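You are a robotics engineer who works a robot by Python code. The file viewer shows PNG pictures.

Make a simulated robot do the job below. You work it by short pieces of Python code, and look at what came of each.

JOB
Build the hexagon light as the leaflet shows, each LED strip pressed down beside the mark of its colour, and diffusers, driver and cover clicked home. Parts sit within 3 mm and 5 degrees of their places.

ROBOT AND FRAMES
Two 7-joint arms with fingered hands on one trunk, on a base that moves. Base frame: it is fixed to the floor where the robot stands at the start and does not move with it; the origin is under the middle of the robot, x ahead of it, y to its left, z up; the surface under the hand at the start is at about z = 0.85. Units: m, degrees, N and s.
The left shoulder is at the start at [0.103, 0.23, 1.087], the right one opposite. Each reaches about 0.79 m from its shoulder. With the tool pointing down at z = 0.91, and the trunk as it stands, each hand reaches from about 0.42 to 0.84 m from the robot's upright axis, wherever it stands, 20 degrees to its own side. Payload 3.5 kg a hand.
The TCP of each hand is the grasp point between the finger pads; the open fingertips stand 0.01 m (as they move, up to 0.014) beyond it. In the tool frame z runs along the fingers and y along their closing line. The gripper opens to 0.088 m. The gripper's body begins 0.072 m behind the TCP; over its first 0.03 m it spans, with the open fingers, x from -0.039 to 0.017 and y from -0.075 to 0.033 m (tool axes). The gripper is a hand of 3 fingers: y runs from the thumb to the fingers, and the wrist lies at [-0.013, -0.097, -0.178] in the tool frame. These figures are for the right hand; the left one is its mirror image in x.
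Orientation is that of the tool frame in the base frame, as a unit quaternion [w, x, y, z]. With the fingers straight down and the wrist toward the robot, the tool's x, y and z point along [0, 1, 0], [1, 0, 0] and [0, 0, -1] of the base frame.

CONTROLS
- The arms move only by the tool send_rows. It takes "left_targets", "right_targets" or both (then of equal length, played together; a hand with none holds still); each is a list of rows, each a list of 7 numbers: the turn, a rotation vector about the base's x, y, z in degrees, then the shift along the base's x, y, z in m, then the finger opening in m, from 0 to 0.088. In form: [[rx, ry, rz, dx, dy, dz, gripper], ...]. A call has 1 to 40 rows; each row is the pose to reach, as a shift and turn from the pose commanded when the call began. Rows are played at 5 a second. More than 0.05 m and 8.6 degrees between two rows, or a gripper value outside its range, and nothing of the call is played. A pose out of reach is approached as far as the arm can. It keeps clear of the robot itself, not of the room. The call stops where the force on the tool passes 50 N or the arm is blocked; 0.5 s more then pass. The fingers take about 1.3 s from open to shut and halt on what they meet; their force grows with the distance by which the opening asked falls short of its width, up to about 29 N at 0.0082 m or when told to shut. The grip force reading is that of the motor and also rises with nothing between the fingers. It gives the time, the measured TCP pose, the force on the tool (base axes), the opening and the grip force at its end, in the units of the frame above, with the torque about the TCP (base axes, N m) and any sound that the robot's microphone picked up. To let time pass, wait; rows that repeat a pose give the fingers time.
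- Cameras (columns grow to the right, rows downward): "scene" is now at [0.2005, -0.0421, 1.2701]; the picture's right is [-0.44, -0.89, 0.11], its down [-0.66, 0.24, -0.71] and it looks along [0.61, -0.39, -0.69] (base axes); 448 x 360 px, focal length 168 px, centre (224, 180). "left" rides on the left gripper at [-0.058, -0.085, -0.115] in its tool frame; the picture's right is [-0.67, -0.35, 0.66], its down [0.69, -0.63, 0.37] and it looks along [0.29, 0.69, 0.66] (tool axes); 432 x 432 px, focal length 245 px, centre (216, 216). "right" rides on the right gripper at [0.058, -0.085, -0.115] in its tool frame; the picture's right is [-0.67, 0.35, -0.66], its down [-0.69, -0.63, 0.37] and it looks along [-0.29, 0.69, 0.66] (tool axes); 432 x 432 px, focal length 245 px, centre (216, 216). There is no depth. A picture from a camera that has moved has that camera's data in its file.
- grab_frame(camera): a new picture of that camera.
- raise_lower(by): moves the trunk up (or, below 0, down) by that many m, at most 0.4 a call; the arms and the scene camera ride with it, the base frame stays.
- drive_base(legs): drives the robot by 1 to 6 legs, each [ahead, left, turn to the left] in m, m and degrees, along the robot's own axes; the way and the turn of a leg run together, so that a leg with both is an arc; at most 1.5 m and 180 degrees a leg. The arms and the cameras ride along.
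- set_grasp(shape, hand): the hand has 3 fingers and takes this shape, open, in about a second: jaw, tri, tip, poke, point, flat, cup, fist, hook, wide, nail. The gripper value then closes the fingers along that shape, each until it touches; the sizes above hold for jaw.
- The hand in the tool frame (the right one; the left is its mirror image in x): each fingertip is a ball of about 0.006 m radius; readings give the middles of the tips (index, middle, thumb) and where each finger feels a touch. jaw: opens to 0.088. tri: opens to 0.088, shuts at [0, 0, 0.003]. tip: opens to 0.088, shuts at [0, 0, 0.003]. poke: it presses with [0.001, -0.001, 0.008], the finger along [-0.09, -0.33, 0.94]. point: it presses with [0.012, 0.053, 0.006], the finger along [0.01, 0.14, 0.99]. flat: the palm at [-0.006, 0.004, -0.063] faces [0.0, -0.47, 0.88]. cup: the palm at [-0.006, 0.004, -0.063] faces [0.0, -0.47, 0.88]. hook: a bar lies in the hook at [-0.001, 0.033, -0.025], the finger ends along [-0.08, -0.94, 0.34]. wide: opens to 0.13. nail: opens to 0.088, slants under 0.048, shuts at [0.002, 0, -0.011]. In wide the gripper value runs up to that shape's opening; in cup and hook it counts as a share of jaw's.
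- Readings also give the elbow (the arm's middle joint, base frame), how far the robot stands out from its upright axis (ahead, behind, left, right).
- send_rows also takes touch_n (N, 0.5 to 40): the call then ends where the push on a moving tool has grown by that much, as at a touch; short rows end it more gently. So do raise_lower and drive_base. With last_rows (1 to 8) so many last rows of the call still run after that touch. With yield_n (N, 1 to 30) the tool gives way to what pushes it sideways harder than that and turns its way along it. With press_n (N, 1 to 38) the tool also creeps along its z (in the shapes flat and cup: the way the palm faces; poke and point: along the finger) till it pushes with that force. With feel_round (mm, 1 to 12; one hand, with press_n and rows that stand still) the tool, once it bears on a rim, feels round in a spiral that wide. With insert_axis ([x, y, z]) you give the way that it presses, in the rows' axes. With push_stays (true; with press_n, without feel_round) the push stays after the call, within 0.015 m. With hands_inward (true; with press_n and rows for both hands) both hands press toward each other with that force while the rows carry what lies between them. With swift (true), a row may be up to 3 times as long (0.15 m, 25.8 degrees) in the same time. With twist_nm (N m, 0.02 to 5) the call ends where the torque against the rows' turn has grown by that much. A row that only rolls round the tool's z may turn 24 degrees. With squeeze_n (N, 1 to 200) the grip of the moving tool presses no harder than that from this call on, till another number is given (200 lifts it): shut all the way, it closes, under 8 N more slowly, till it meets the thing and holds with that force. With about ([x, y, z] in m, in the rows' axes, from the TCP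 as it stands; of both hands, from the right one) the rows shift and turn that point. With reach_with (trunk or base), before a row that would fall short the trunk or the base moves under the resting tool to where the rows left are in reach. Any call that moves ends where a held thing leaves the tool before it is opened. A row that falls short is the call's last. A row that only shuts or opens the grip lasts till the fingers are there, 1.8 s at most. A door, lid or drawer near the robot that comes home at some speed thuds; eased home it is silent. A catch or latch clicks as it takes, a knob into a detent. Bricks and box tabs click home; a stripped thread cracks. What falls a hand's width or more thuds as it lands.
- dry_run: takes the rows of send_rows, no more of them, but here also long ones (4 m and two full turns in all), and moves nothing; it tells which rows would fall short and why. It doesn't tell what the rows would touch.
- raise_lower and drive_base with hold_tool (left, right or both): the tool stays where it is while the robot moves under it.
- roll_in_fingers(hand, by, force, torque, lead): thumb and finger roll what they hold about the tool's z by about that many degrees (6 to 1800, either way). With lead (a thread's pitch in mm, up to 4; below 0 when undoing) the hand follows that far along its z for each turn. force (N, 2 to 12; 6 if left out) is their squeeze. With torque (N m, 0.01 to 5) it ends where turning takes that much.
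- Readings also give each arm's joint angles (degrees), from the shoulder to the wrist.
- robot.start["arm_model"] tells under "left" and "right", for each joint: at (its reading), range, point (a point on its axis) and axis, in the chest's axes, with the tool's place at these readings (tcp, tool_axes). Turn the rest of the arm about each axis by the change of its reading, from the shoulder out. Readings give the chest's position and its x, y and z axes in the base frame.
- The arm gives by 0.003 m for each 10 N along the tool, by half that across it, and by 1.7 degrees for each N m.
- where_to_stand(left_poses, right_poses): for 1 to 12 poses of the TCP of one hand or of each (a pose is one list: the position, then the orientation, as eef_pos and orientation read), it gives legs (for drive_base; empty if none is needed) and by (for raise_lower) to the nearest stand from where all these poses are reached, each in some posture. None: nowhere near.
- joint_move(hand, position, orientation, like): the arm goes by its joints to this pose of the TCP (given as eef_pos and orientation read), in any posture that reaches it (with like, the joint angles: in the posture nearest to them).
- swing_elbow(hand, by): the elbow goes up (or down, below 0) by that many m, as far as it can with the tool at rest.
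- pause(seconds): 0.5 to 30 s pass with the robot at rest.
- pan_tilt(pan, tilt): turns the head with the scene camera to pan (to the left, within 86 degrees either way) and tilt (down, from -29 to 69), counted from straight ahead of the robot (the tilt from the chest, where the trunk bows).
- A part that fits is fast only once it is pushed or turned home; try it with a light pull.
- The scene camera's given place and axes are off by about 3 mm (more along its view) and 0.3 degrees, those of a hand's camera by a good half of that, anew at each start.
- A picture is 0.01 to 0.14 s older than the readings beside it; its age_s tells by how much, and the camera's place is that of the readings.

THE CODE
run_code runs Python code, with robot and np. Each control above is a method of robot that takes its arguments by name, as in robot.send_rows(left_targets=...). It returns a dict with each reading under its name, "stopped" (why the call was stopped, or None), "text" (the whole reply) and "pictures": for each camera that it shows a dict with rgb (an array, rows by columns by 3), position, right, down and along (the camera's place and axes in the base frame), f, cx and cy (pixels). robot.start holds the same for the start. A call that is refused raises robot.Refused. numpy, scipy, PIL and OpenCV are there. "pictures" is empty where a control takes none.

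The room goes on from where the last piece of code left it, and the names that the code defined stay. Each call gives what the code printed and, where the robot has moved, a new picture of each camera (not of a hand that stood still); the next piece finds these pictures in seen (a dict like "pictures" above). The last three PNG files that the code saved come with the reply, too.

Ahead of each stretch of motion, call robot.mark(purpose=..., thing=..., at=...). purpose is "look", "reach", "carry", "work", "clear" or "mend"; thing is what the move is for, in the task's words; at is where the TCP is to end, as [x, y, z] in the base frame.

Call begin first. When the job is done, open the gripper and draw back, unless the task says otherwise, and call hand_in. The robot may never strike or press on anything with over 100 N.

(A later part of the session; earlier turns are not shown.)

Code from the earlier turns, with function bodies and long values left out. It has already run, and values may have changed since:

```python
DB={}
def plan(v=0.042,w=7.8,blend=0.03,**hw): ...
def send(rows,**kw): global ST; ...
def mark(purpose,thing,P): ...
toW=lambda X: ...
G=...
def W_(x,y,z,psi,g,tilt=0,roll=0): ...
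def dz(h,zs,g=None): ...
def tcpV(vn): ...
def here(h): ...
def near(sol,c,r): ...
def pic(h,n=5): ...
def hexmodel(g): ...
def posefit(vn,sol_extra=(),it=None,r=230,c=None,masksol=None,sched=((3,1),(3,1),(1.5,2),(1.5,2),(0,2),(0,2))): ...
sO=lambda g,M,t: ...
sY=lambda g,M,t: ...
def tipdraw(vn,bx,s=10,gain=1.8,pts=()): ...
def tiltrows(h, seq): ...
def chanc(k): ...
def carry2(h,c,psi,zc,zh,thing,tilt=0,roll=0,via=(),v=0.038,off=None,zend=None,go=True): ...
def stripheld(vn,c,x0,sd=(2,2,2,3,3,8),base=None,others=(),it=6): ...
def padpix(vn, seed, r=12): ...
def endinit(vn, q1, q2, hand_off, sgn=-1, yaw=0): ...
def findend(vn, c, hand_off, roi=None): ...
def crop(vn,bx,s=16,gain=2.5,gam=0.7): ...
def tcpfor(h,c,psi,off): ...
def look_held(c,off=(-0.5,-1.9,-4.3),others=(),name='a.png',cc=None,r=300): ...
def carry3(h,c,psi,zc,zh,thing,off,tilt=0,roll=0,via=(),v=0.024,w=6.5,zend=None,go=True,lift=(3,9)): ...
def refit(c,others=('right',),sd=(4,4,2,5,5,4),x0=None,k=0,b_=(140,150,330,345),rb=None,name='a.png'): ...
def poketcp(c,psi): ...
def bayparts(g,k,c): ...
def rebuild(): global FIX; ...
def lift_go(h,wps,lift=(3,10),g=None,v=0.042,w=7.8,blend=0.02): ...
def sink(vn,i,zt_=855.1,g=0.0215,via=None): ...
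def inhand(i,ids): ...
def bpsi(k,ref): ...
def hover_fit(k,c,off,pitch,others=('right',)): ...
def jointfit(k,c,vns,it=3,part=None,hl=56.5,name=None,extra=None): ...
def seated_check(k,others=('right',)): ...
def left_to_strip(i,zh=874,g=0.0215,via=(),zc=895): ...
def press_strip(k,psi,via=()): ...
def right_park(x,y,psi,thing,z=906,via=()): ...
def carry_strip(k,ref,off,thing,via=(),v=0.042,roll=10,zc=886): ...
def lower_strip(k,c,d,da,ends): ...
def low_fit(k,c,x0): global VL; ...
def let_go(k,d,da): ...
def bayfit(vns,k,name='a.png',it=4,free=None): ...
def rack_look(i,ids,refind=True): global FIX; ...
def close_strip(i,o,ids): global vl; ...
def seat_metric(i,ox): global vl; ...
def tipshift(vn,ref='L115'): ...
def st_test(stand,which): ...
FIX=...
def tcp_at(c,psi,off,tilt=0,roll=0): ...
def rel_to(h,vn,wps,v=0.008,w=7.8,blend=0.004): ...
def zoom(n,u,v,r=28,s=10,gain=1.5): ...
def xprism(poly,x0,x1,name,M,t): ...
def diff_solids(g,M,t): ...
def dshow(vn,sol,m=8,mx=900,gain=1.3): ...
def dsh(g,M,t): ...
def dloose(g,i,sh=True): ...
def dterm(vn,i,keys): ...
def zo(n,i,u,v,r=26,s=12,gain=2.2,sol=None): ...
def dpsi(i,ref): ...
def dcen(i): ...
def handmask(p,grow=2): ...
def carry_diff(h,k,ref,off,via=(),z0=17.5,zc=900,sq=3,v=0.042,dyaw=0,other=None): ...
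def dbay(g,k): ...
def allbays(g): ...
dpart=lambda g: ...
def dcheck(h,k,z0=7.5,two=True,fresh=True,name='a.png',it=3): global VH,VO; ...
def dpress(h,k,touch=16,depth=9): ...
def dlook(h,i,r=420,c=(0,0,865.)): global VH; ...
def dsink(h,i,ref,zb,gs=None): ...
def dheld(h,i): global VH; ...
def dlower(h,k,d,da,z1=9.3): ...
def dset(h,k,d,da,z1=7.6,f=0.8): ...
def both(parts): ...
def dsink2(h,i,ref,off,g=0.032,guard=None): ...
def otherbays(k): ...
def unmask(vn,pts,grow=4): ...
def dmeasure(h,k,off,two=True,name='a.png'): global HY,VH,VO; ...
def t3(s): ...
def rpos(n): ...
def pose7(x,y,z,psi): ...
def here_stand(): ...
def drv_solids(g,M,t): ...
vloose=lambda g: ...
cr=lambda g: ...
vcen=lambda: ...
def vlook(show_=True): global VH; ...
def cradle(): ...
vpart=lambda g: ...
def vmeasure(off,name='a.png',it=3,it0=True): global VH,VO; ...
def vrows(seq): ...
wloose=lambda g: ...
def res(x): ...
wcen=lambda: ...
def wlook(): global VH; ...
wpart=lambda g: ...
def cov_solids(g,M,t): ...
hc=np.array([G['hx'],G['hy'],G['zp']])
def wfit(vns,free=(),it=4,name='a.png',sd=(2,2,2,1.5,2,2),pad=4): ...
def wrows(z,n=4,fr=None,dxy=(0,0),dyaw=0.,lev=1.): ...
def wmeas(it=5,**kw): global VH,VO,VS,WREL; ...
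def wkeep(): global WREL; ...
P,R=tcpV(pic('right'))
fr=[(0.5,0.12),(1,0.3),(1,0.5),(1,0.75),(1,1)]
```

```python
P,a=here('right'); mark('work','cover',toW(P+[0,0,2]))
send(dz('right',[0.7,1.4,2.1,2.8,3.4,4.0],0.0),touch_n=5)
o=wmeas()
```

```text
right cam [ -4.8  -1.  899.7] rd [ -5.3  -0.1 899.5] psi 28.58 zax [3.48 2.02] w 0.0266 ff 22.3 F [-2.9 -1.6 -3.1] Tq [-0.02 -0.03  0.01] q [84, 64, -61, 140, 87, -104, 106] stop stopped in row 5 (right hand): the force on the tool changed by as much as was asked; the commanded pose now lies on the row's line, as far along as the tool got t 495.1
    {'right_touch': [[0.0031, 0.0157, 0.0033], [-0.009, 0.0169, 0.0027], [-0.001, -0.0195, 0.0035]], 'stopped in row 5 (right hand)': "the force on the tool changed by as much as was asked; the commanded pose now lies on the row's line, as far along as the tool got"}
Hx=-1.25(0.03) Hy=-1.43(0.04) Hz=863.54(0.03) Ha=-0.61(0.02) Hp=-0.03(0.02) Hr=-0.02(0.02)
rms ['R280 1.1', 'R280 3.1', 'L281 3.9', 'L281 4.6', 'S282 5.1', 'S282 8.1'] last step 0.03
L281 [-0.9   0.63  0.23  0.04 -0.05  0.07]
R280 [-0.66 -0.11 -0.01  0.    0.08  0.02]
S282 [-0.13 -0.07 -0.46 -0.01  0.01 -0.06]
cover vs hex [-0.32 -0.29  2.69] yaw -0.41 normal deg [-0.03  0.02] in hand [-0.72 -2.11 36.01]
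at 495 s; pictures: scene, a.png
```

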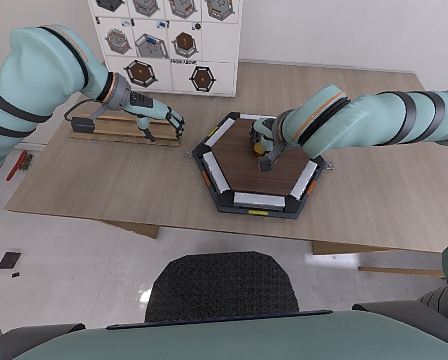

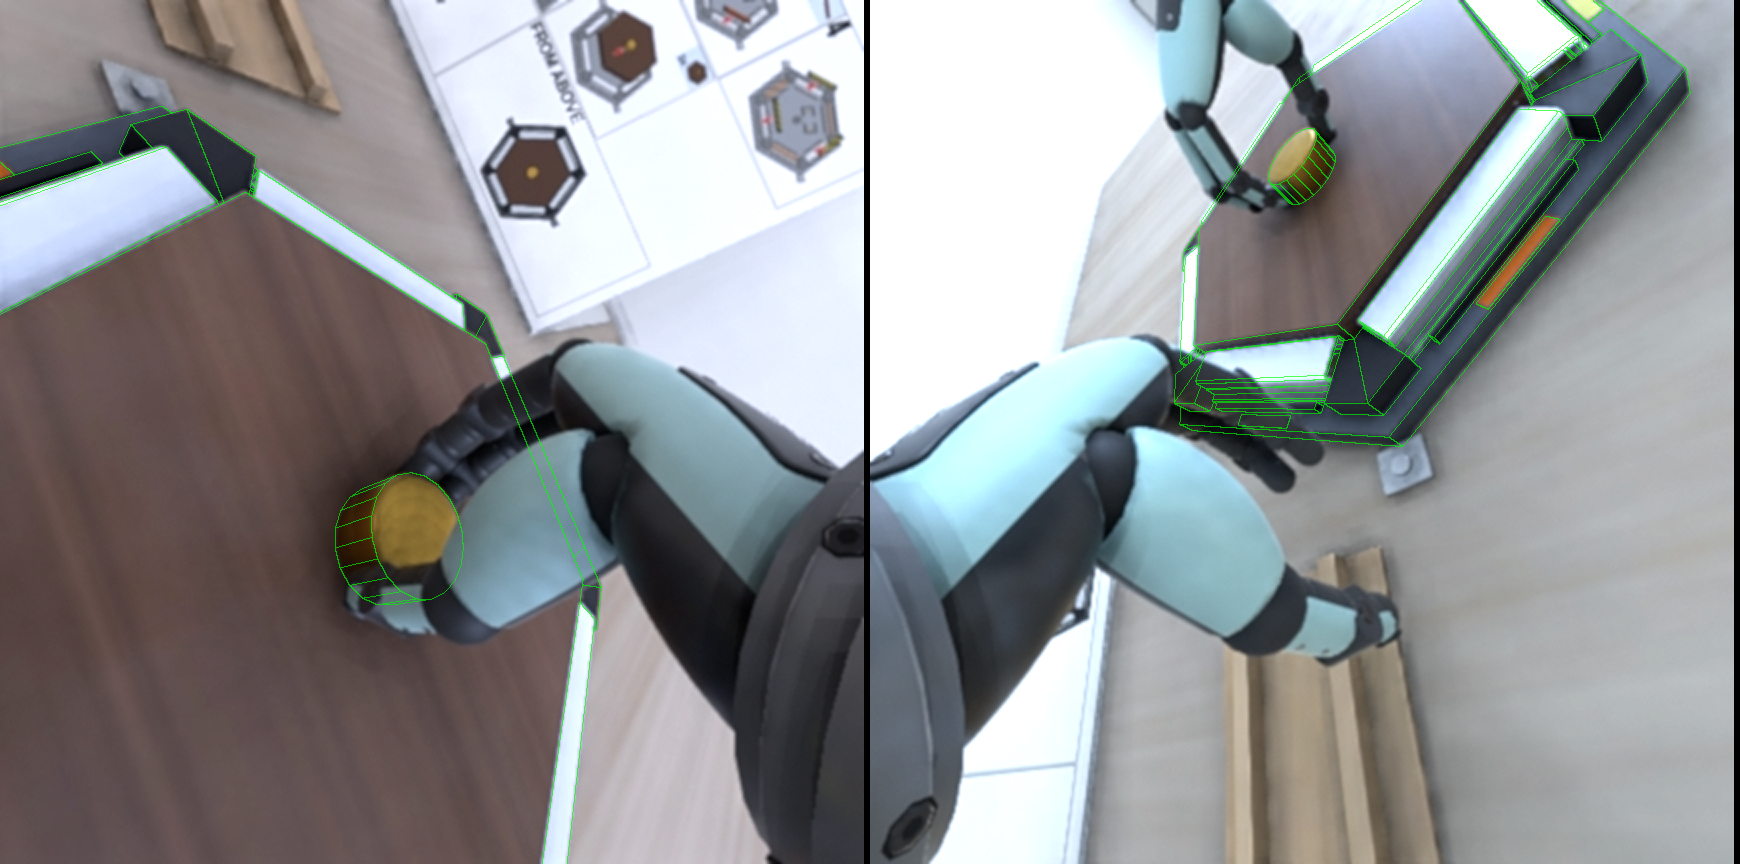

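```python
P,a=here('right')
Tf=np.array([215.,-20.,985.])
wps=[W_(P[0]+8,P[1],P[2]+55,a,0.06),W_(P[0]+70,P[1]-5,P[2]+80,a+3,0.07),W_(*Tf,a+10,0.07)]
rows=lift_go('right',wps,lift=(0.2,6,20),g=0.054,v=0.04,blend=0.02)
print(len(rows['right_targets'])); print(np.round(np.array(rows['right_targets'])*[1,1,1,1000,1000,1000,1],3).tolist())
dr=robot.dry_run(**rows)['text']; print(dr[:400])
if 'every row is in reach' in dr:
    mark('clear','cover',toW(Tf)); send(rows,squeeze_n=200)
    VH=pic('right'); VO=pic('left'); VS=pic('scene')
    posefit(VH,(),c=hc,r=300) if False else None
```

```text
11
[[0.0, 0.0, 0.0, 0.0, 0.0, 0.2, 0.054], [0.0, 0.0, 0.0, 0.0, 0.0, 6.0, 0.054], [0.0, 0.0, 0.0, 0.0, 0.0, 20.0, 0.054], [2.113, 0.229, 0.003, -1.73, -3.88, 38.476, 0.057], [4.0, 0.471, 1.069, -13.837, -26.711, 63.883, 0.064], [3.993, 0.53, 2.776, -30.864, -57.853, 77.141, 0.069], [3.984, 0.592, 4.537, -49.207, -90.676, 81.165, 0.07], [3.975, 0.653, 6.299, -67.774, -123.707, 82.503, 0.07], [3.966, 0.714, 8.061, -86.341, -156.739, 83.84, 0.07], [3.96, 0.76, 9.383, -100.267, -181.512, 84.844, 0.07], [3.956, 0.782, 10.0, -106.765, -193.073, 85.312, 0.07]]
every row is in reach
right fingertips at the last pose, as now bent (base frame): [[0.372, -0.413, 0.981], [0.376, -0.427, 0.981], [0.333, -0.429, 0.981]]
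right cam [217.3 -20.6 986.6] rd [217.1 -19.  986. ] psi 38.17 zax [-0.45  0.1 ] w 0.0723 ff 0.0 F [ 0.9 -0.1 -0.6] Tq [0.02 0.01 0.05] q [71, 132, -54, 137, 133, -46, 8] stop None t 498.7
at 499 s; pictures: scene, right
```

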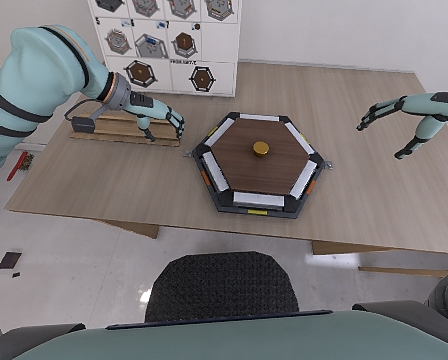

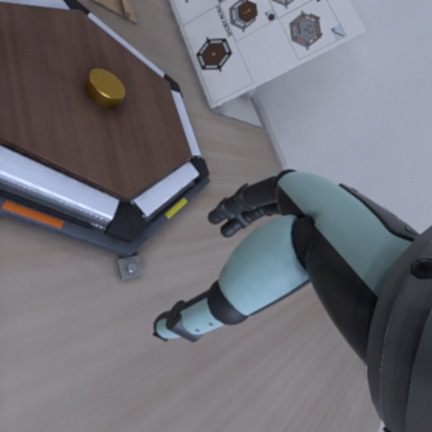

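```python
Bf=near(hexmodel(G)+FIX,hc,230)
G['Hz']=863.55
for vn in (VH,VO): posefit(vn,wpart(G),c=hc,r=300)
o=wfit([VH,VO,VS],it=4,name='c.png')
from PIL import Image
im=Image.fromarray(DB[VS]['rgb'][0:240,60:350]).resize((290*5,240*5),Image.LANCZOS); im.save('b.png')
a_=Image.fromarray(np.clip(DB[VH]['rgb'][0:300,0:260].astype(float)*1.5,0,255).astype(np.uint8)).resize((260*3,300*3),Image.LANCZOS)
b_=Image.fromarray(np.clip(DB[VO]['rgb'][0:300,130:432].astype(float)*1.4,0,255).astype(np.uint8)).resize((302*3,300*3),Image.LANCZOS)
s_=Image.new('RGB',(a_.width+b_.width,900)); s_.paste(a_,(0,0)); s_.paste(b_,(a_.width,0)); s_.save('a.png')
```

```text
Hx=-0.36(0.05) Hy=-1.39(0.05) Hz=863.05(0.04) Ha=-0.63(0.04) Hp=0.20(0.02) Hr=0.21(0.02)
rms ['R283 1.9', 'R283 3.8', 'L284 4.2', 'L284 4.9', 'S285 4.9', 'S285 9.2'] last step 0.07
L284 [-0.84 -2.04 -0.68 -0.11 -0.03  0.18]
R283 [-1.76  0.49  1.29  0.11  0.17 -0.03]
S285 [ 0.32  0.02 -0.37  0.   -0.02 -0.02]
cover vs hex [ 0.57 -0.25  2.21] yaw -0.43 normal deg [ 0.2  -0.21] in hand [158.43 148.18 123.65]
at 499 s; pictures: c.png, b.png, a.png
```

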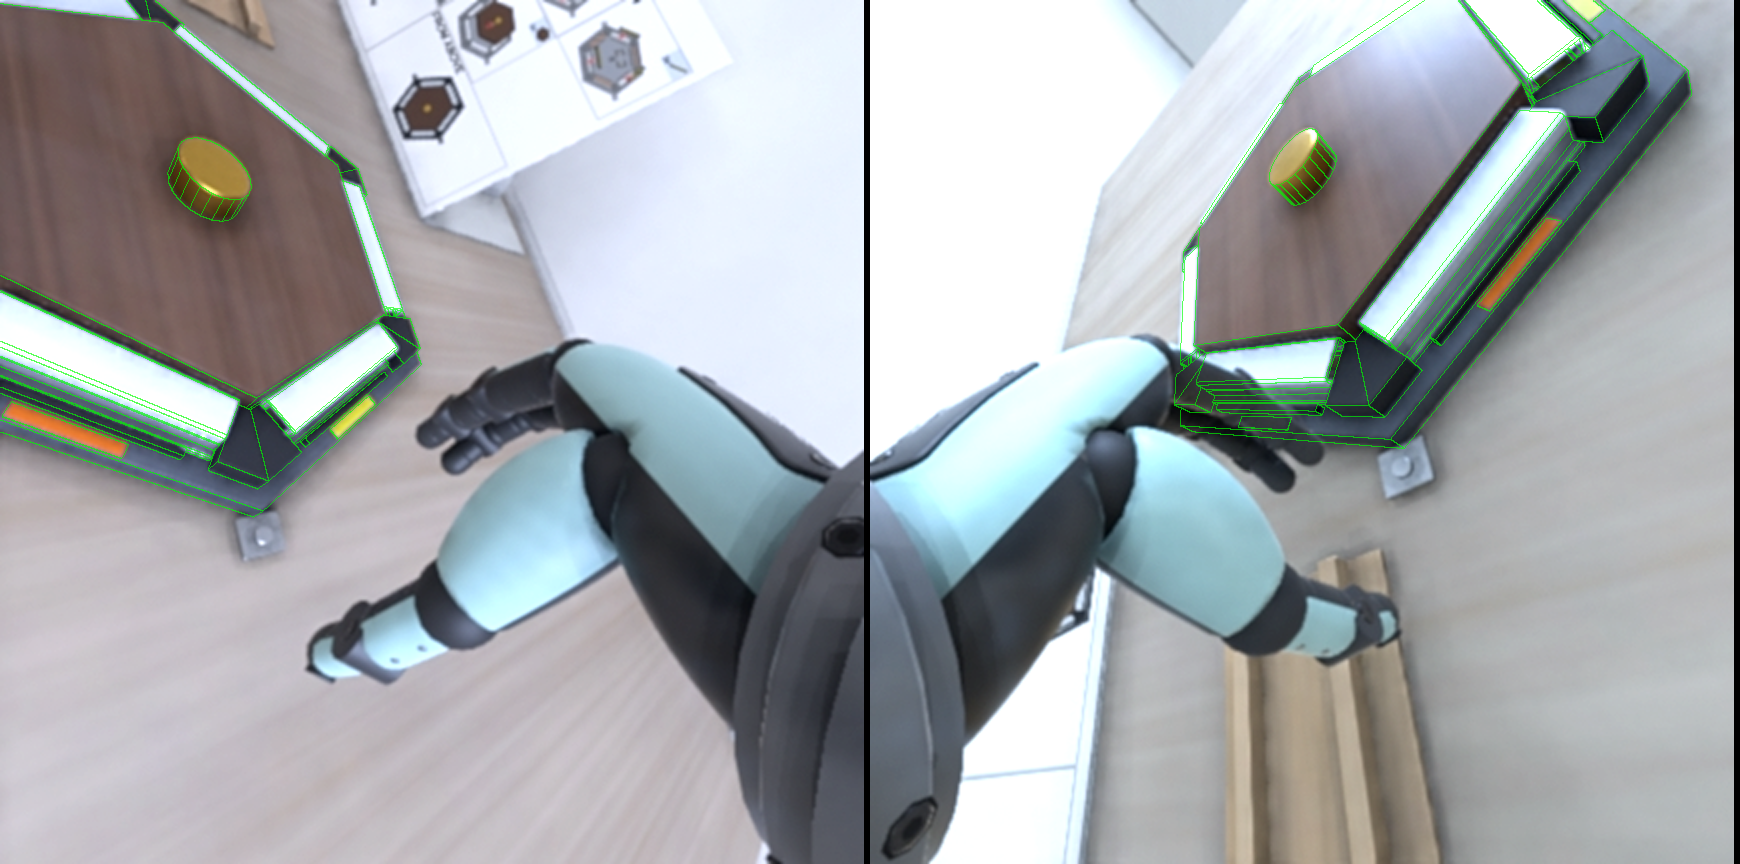

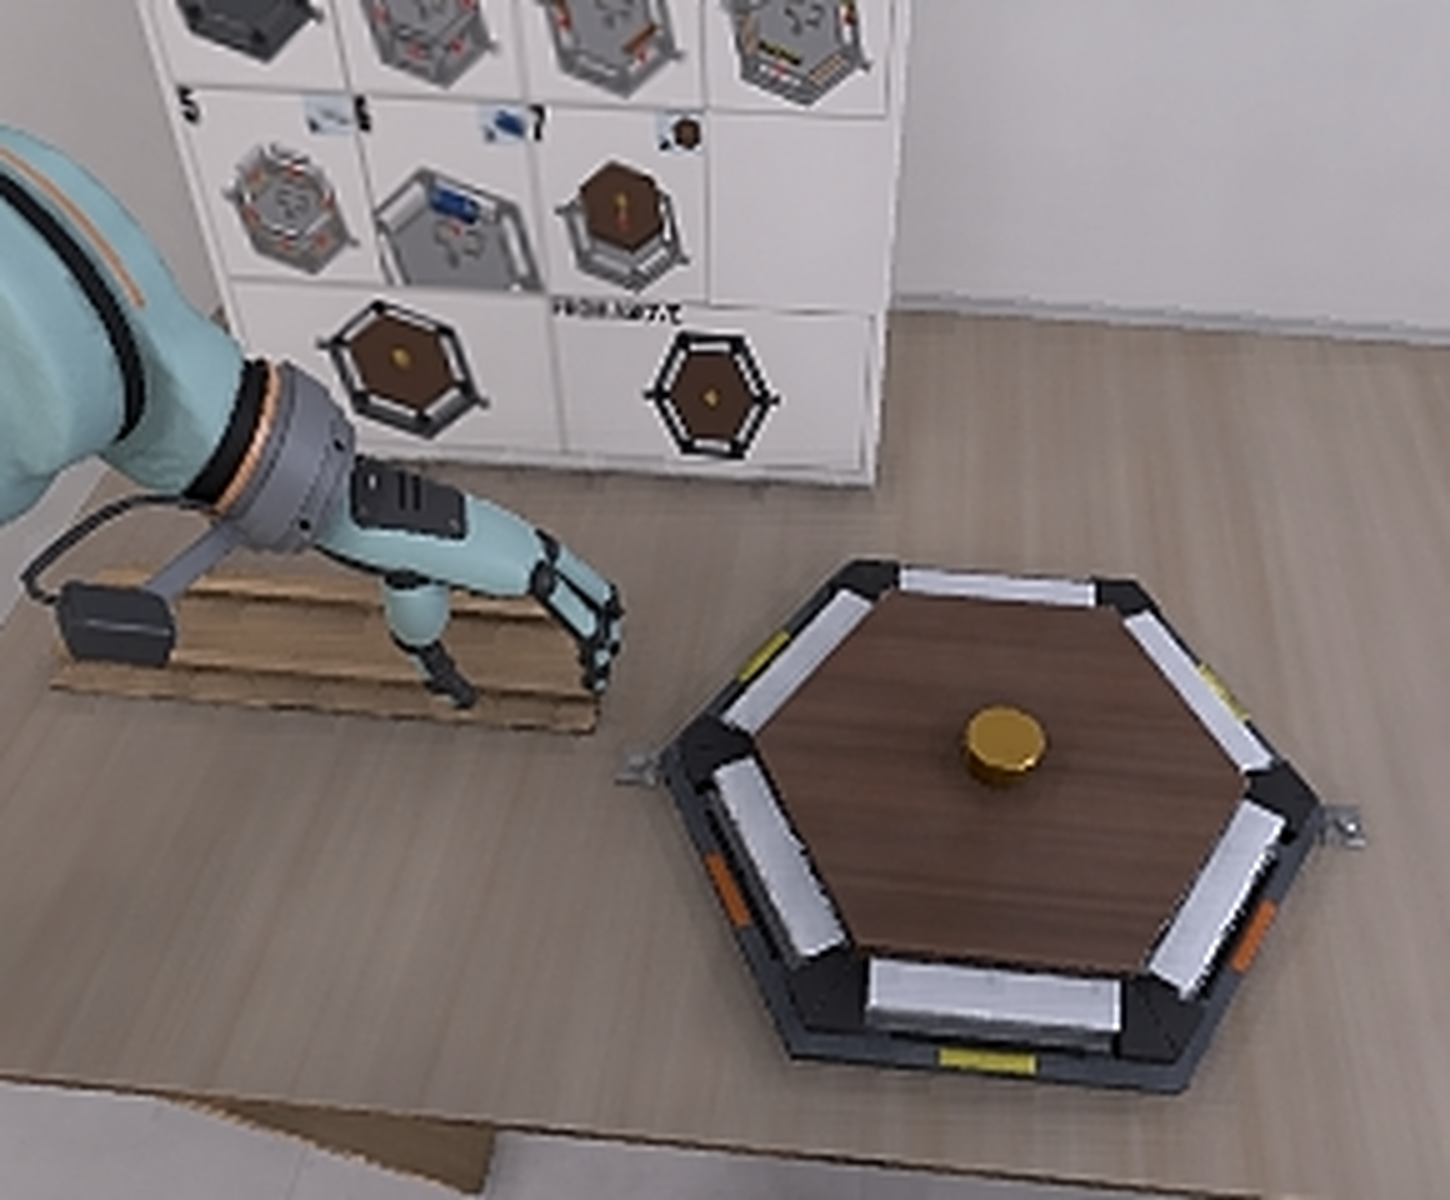

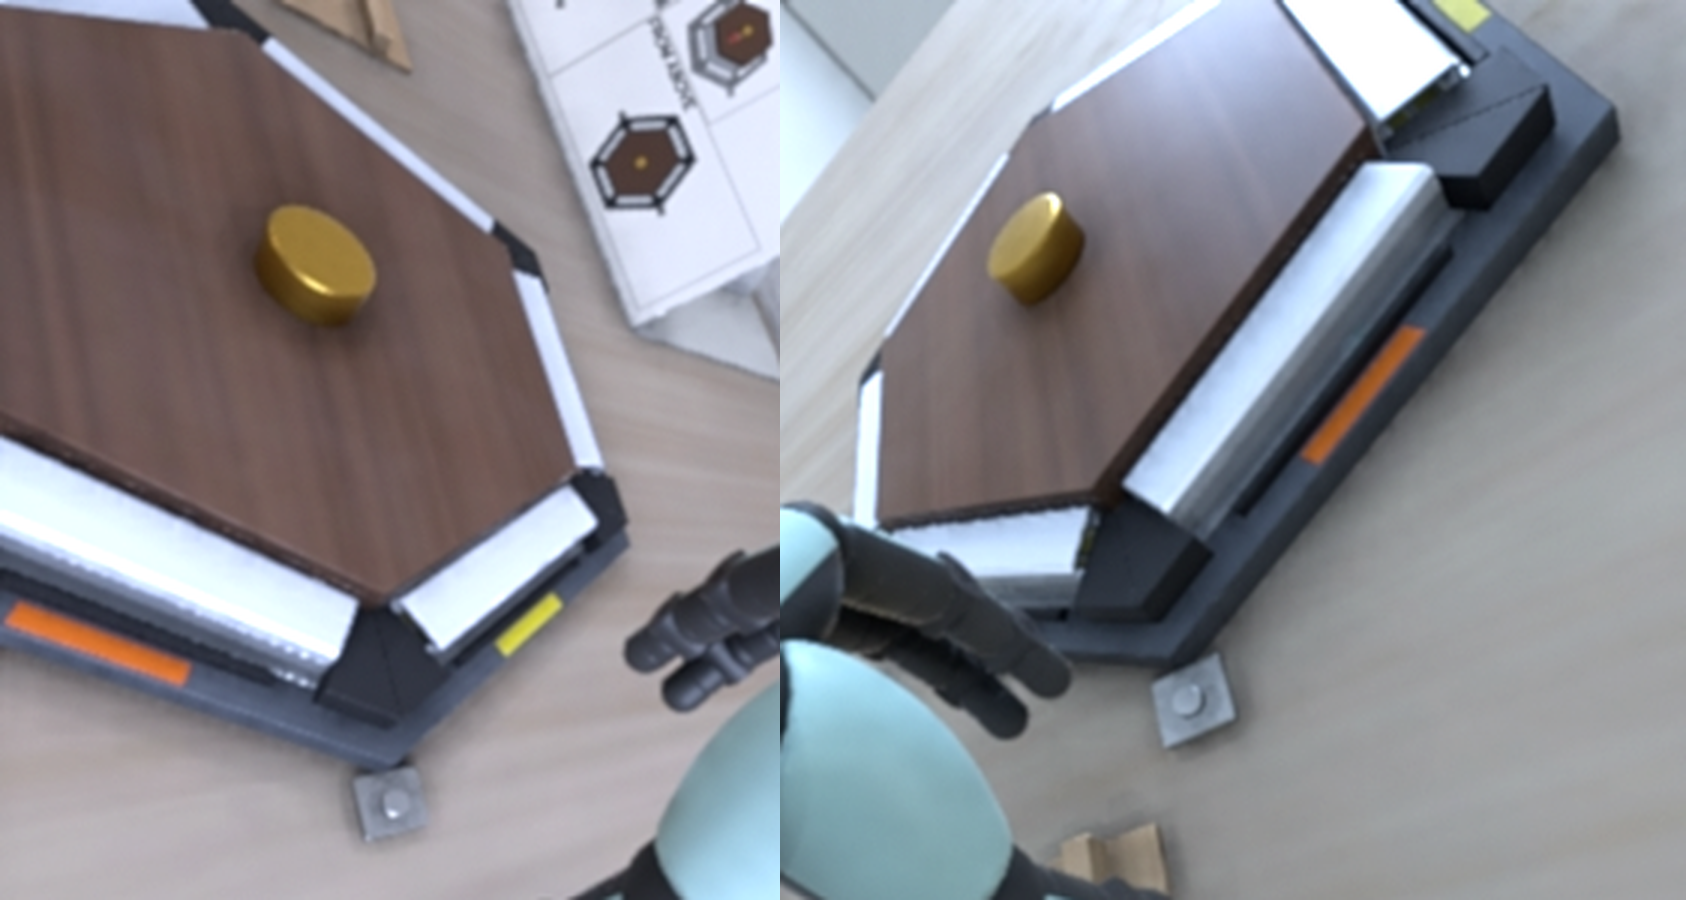

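```python
P,a=here('left'); Tl=np.array([P[0]-40,P[1]-15,P[2]+65])
rows=plan(left=[W_(*Tl,a,0.07)])
dr=robot.dry_run(**rows)['text']; print(len(rows['left_targets']),dr[:300])
if 'every row is in reach' in dr:
    mark('clear','hexagon light',toW(Tl)); send(rows)
```

```text
2 every row is in reach
left fingertips at the last pose, as now bent (base frame): [[0.554, -0.003, 0.979], [0.569, -0.004, 0.98], [0.564, 0.059, 0.98]]
left cam [-278.7  -16.   985.8] rd [-278.5  -16.9  984.9] psi -70.07 zax [0.1  0.12] w 0.072 ff 0.0 F [-0.6 -0.5  0.2] Tq [ 0.01  0.03 -0.01] q [69, 70, -28, 115, 134, -94, 10] stop None t 499.6
at 500 s; pictures: scene, left
```

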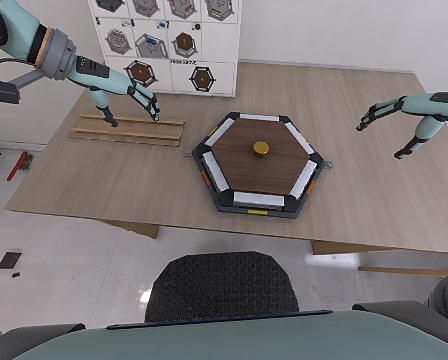

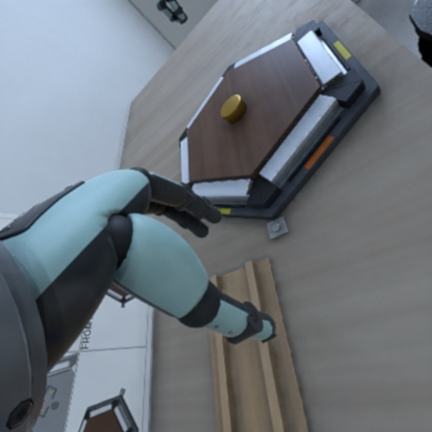

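Request:
hand_in()

```text
Handed in.
```

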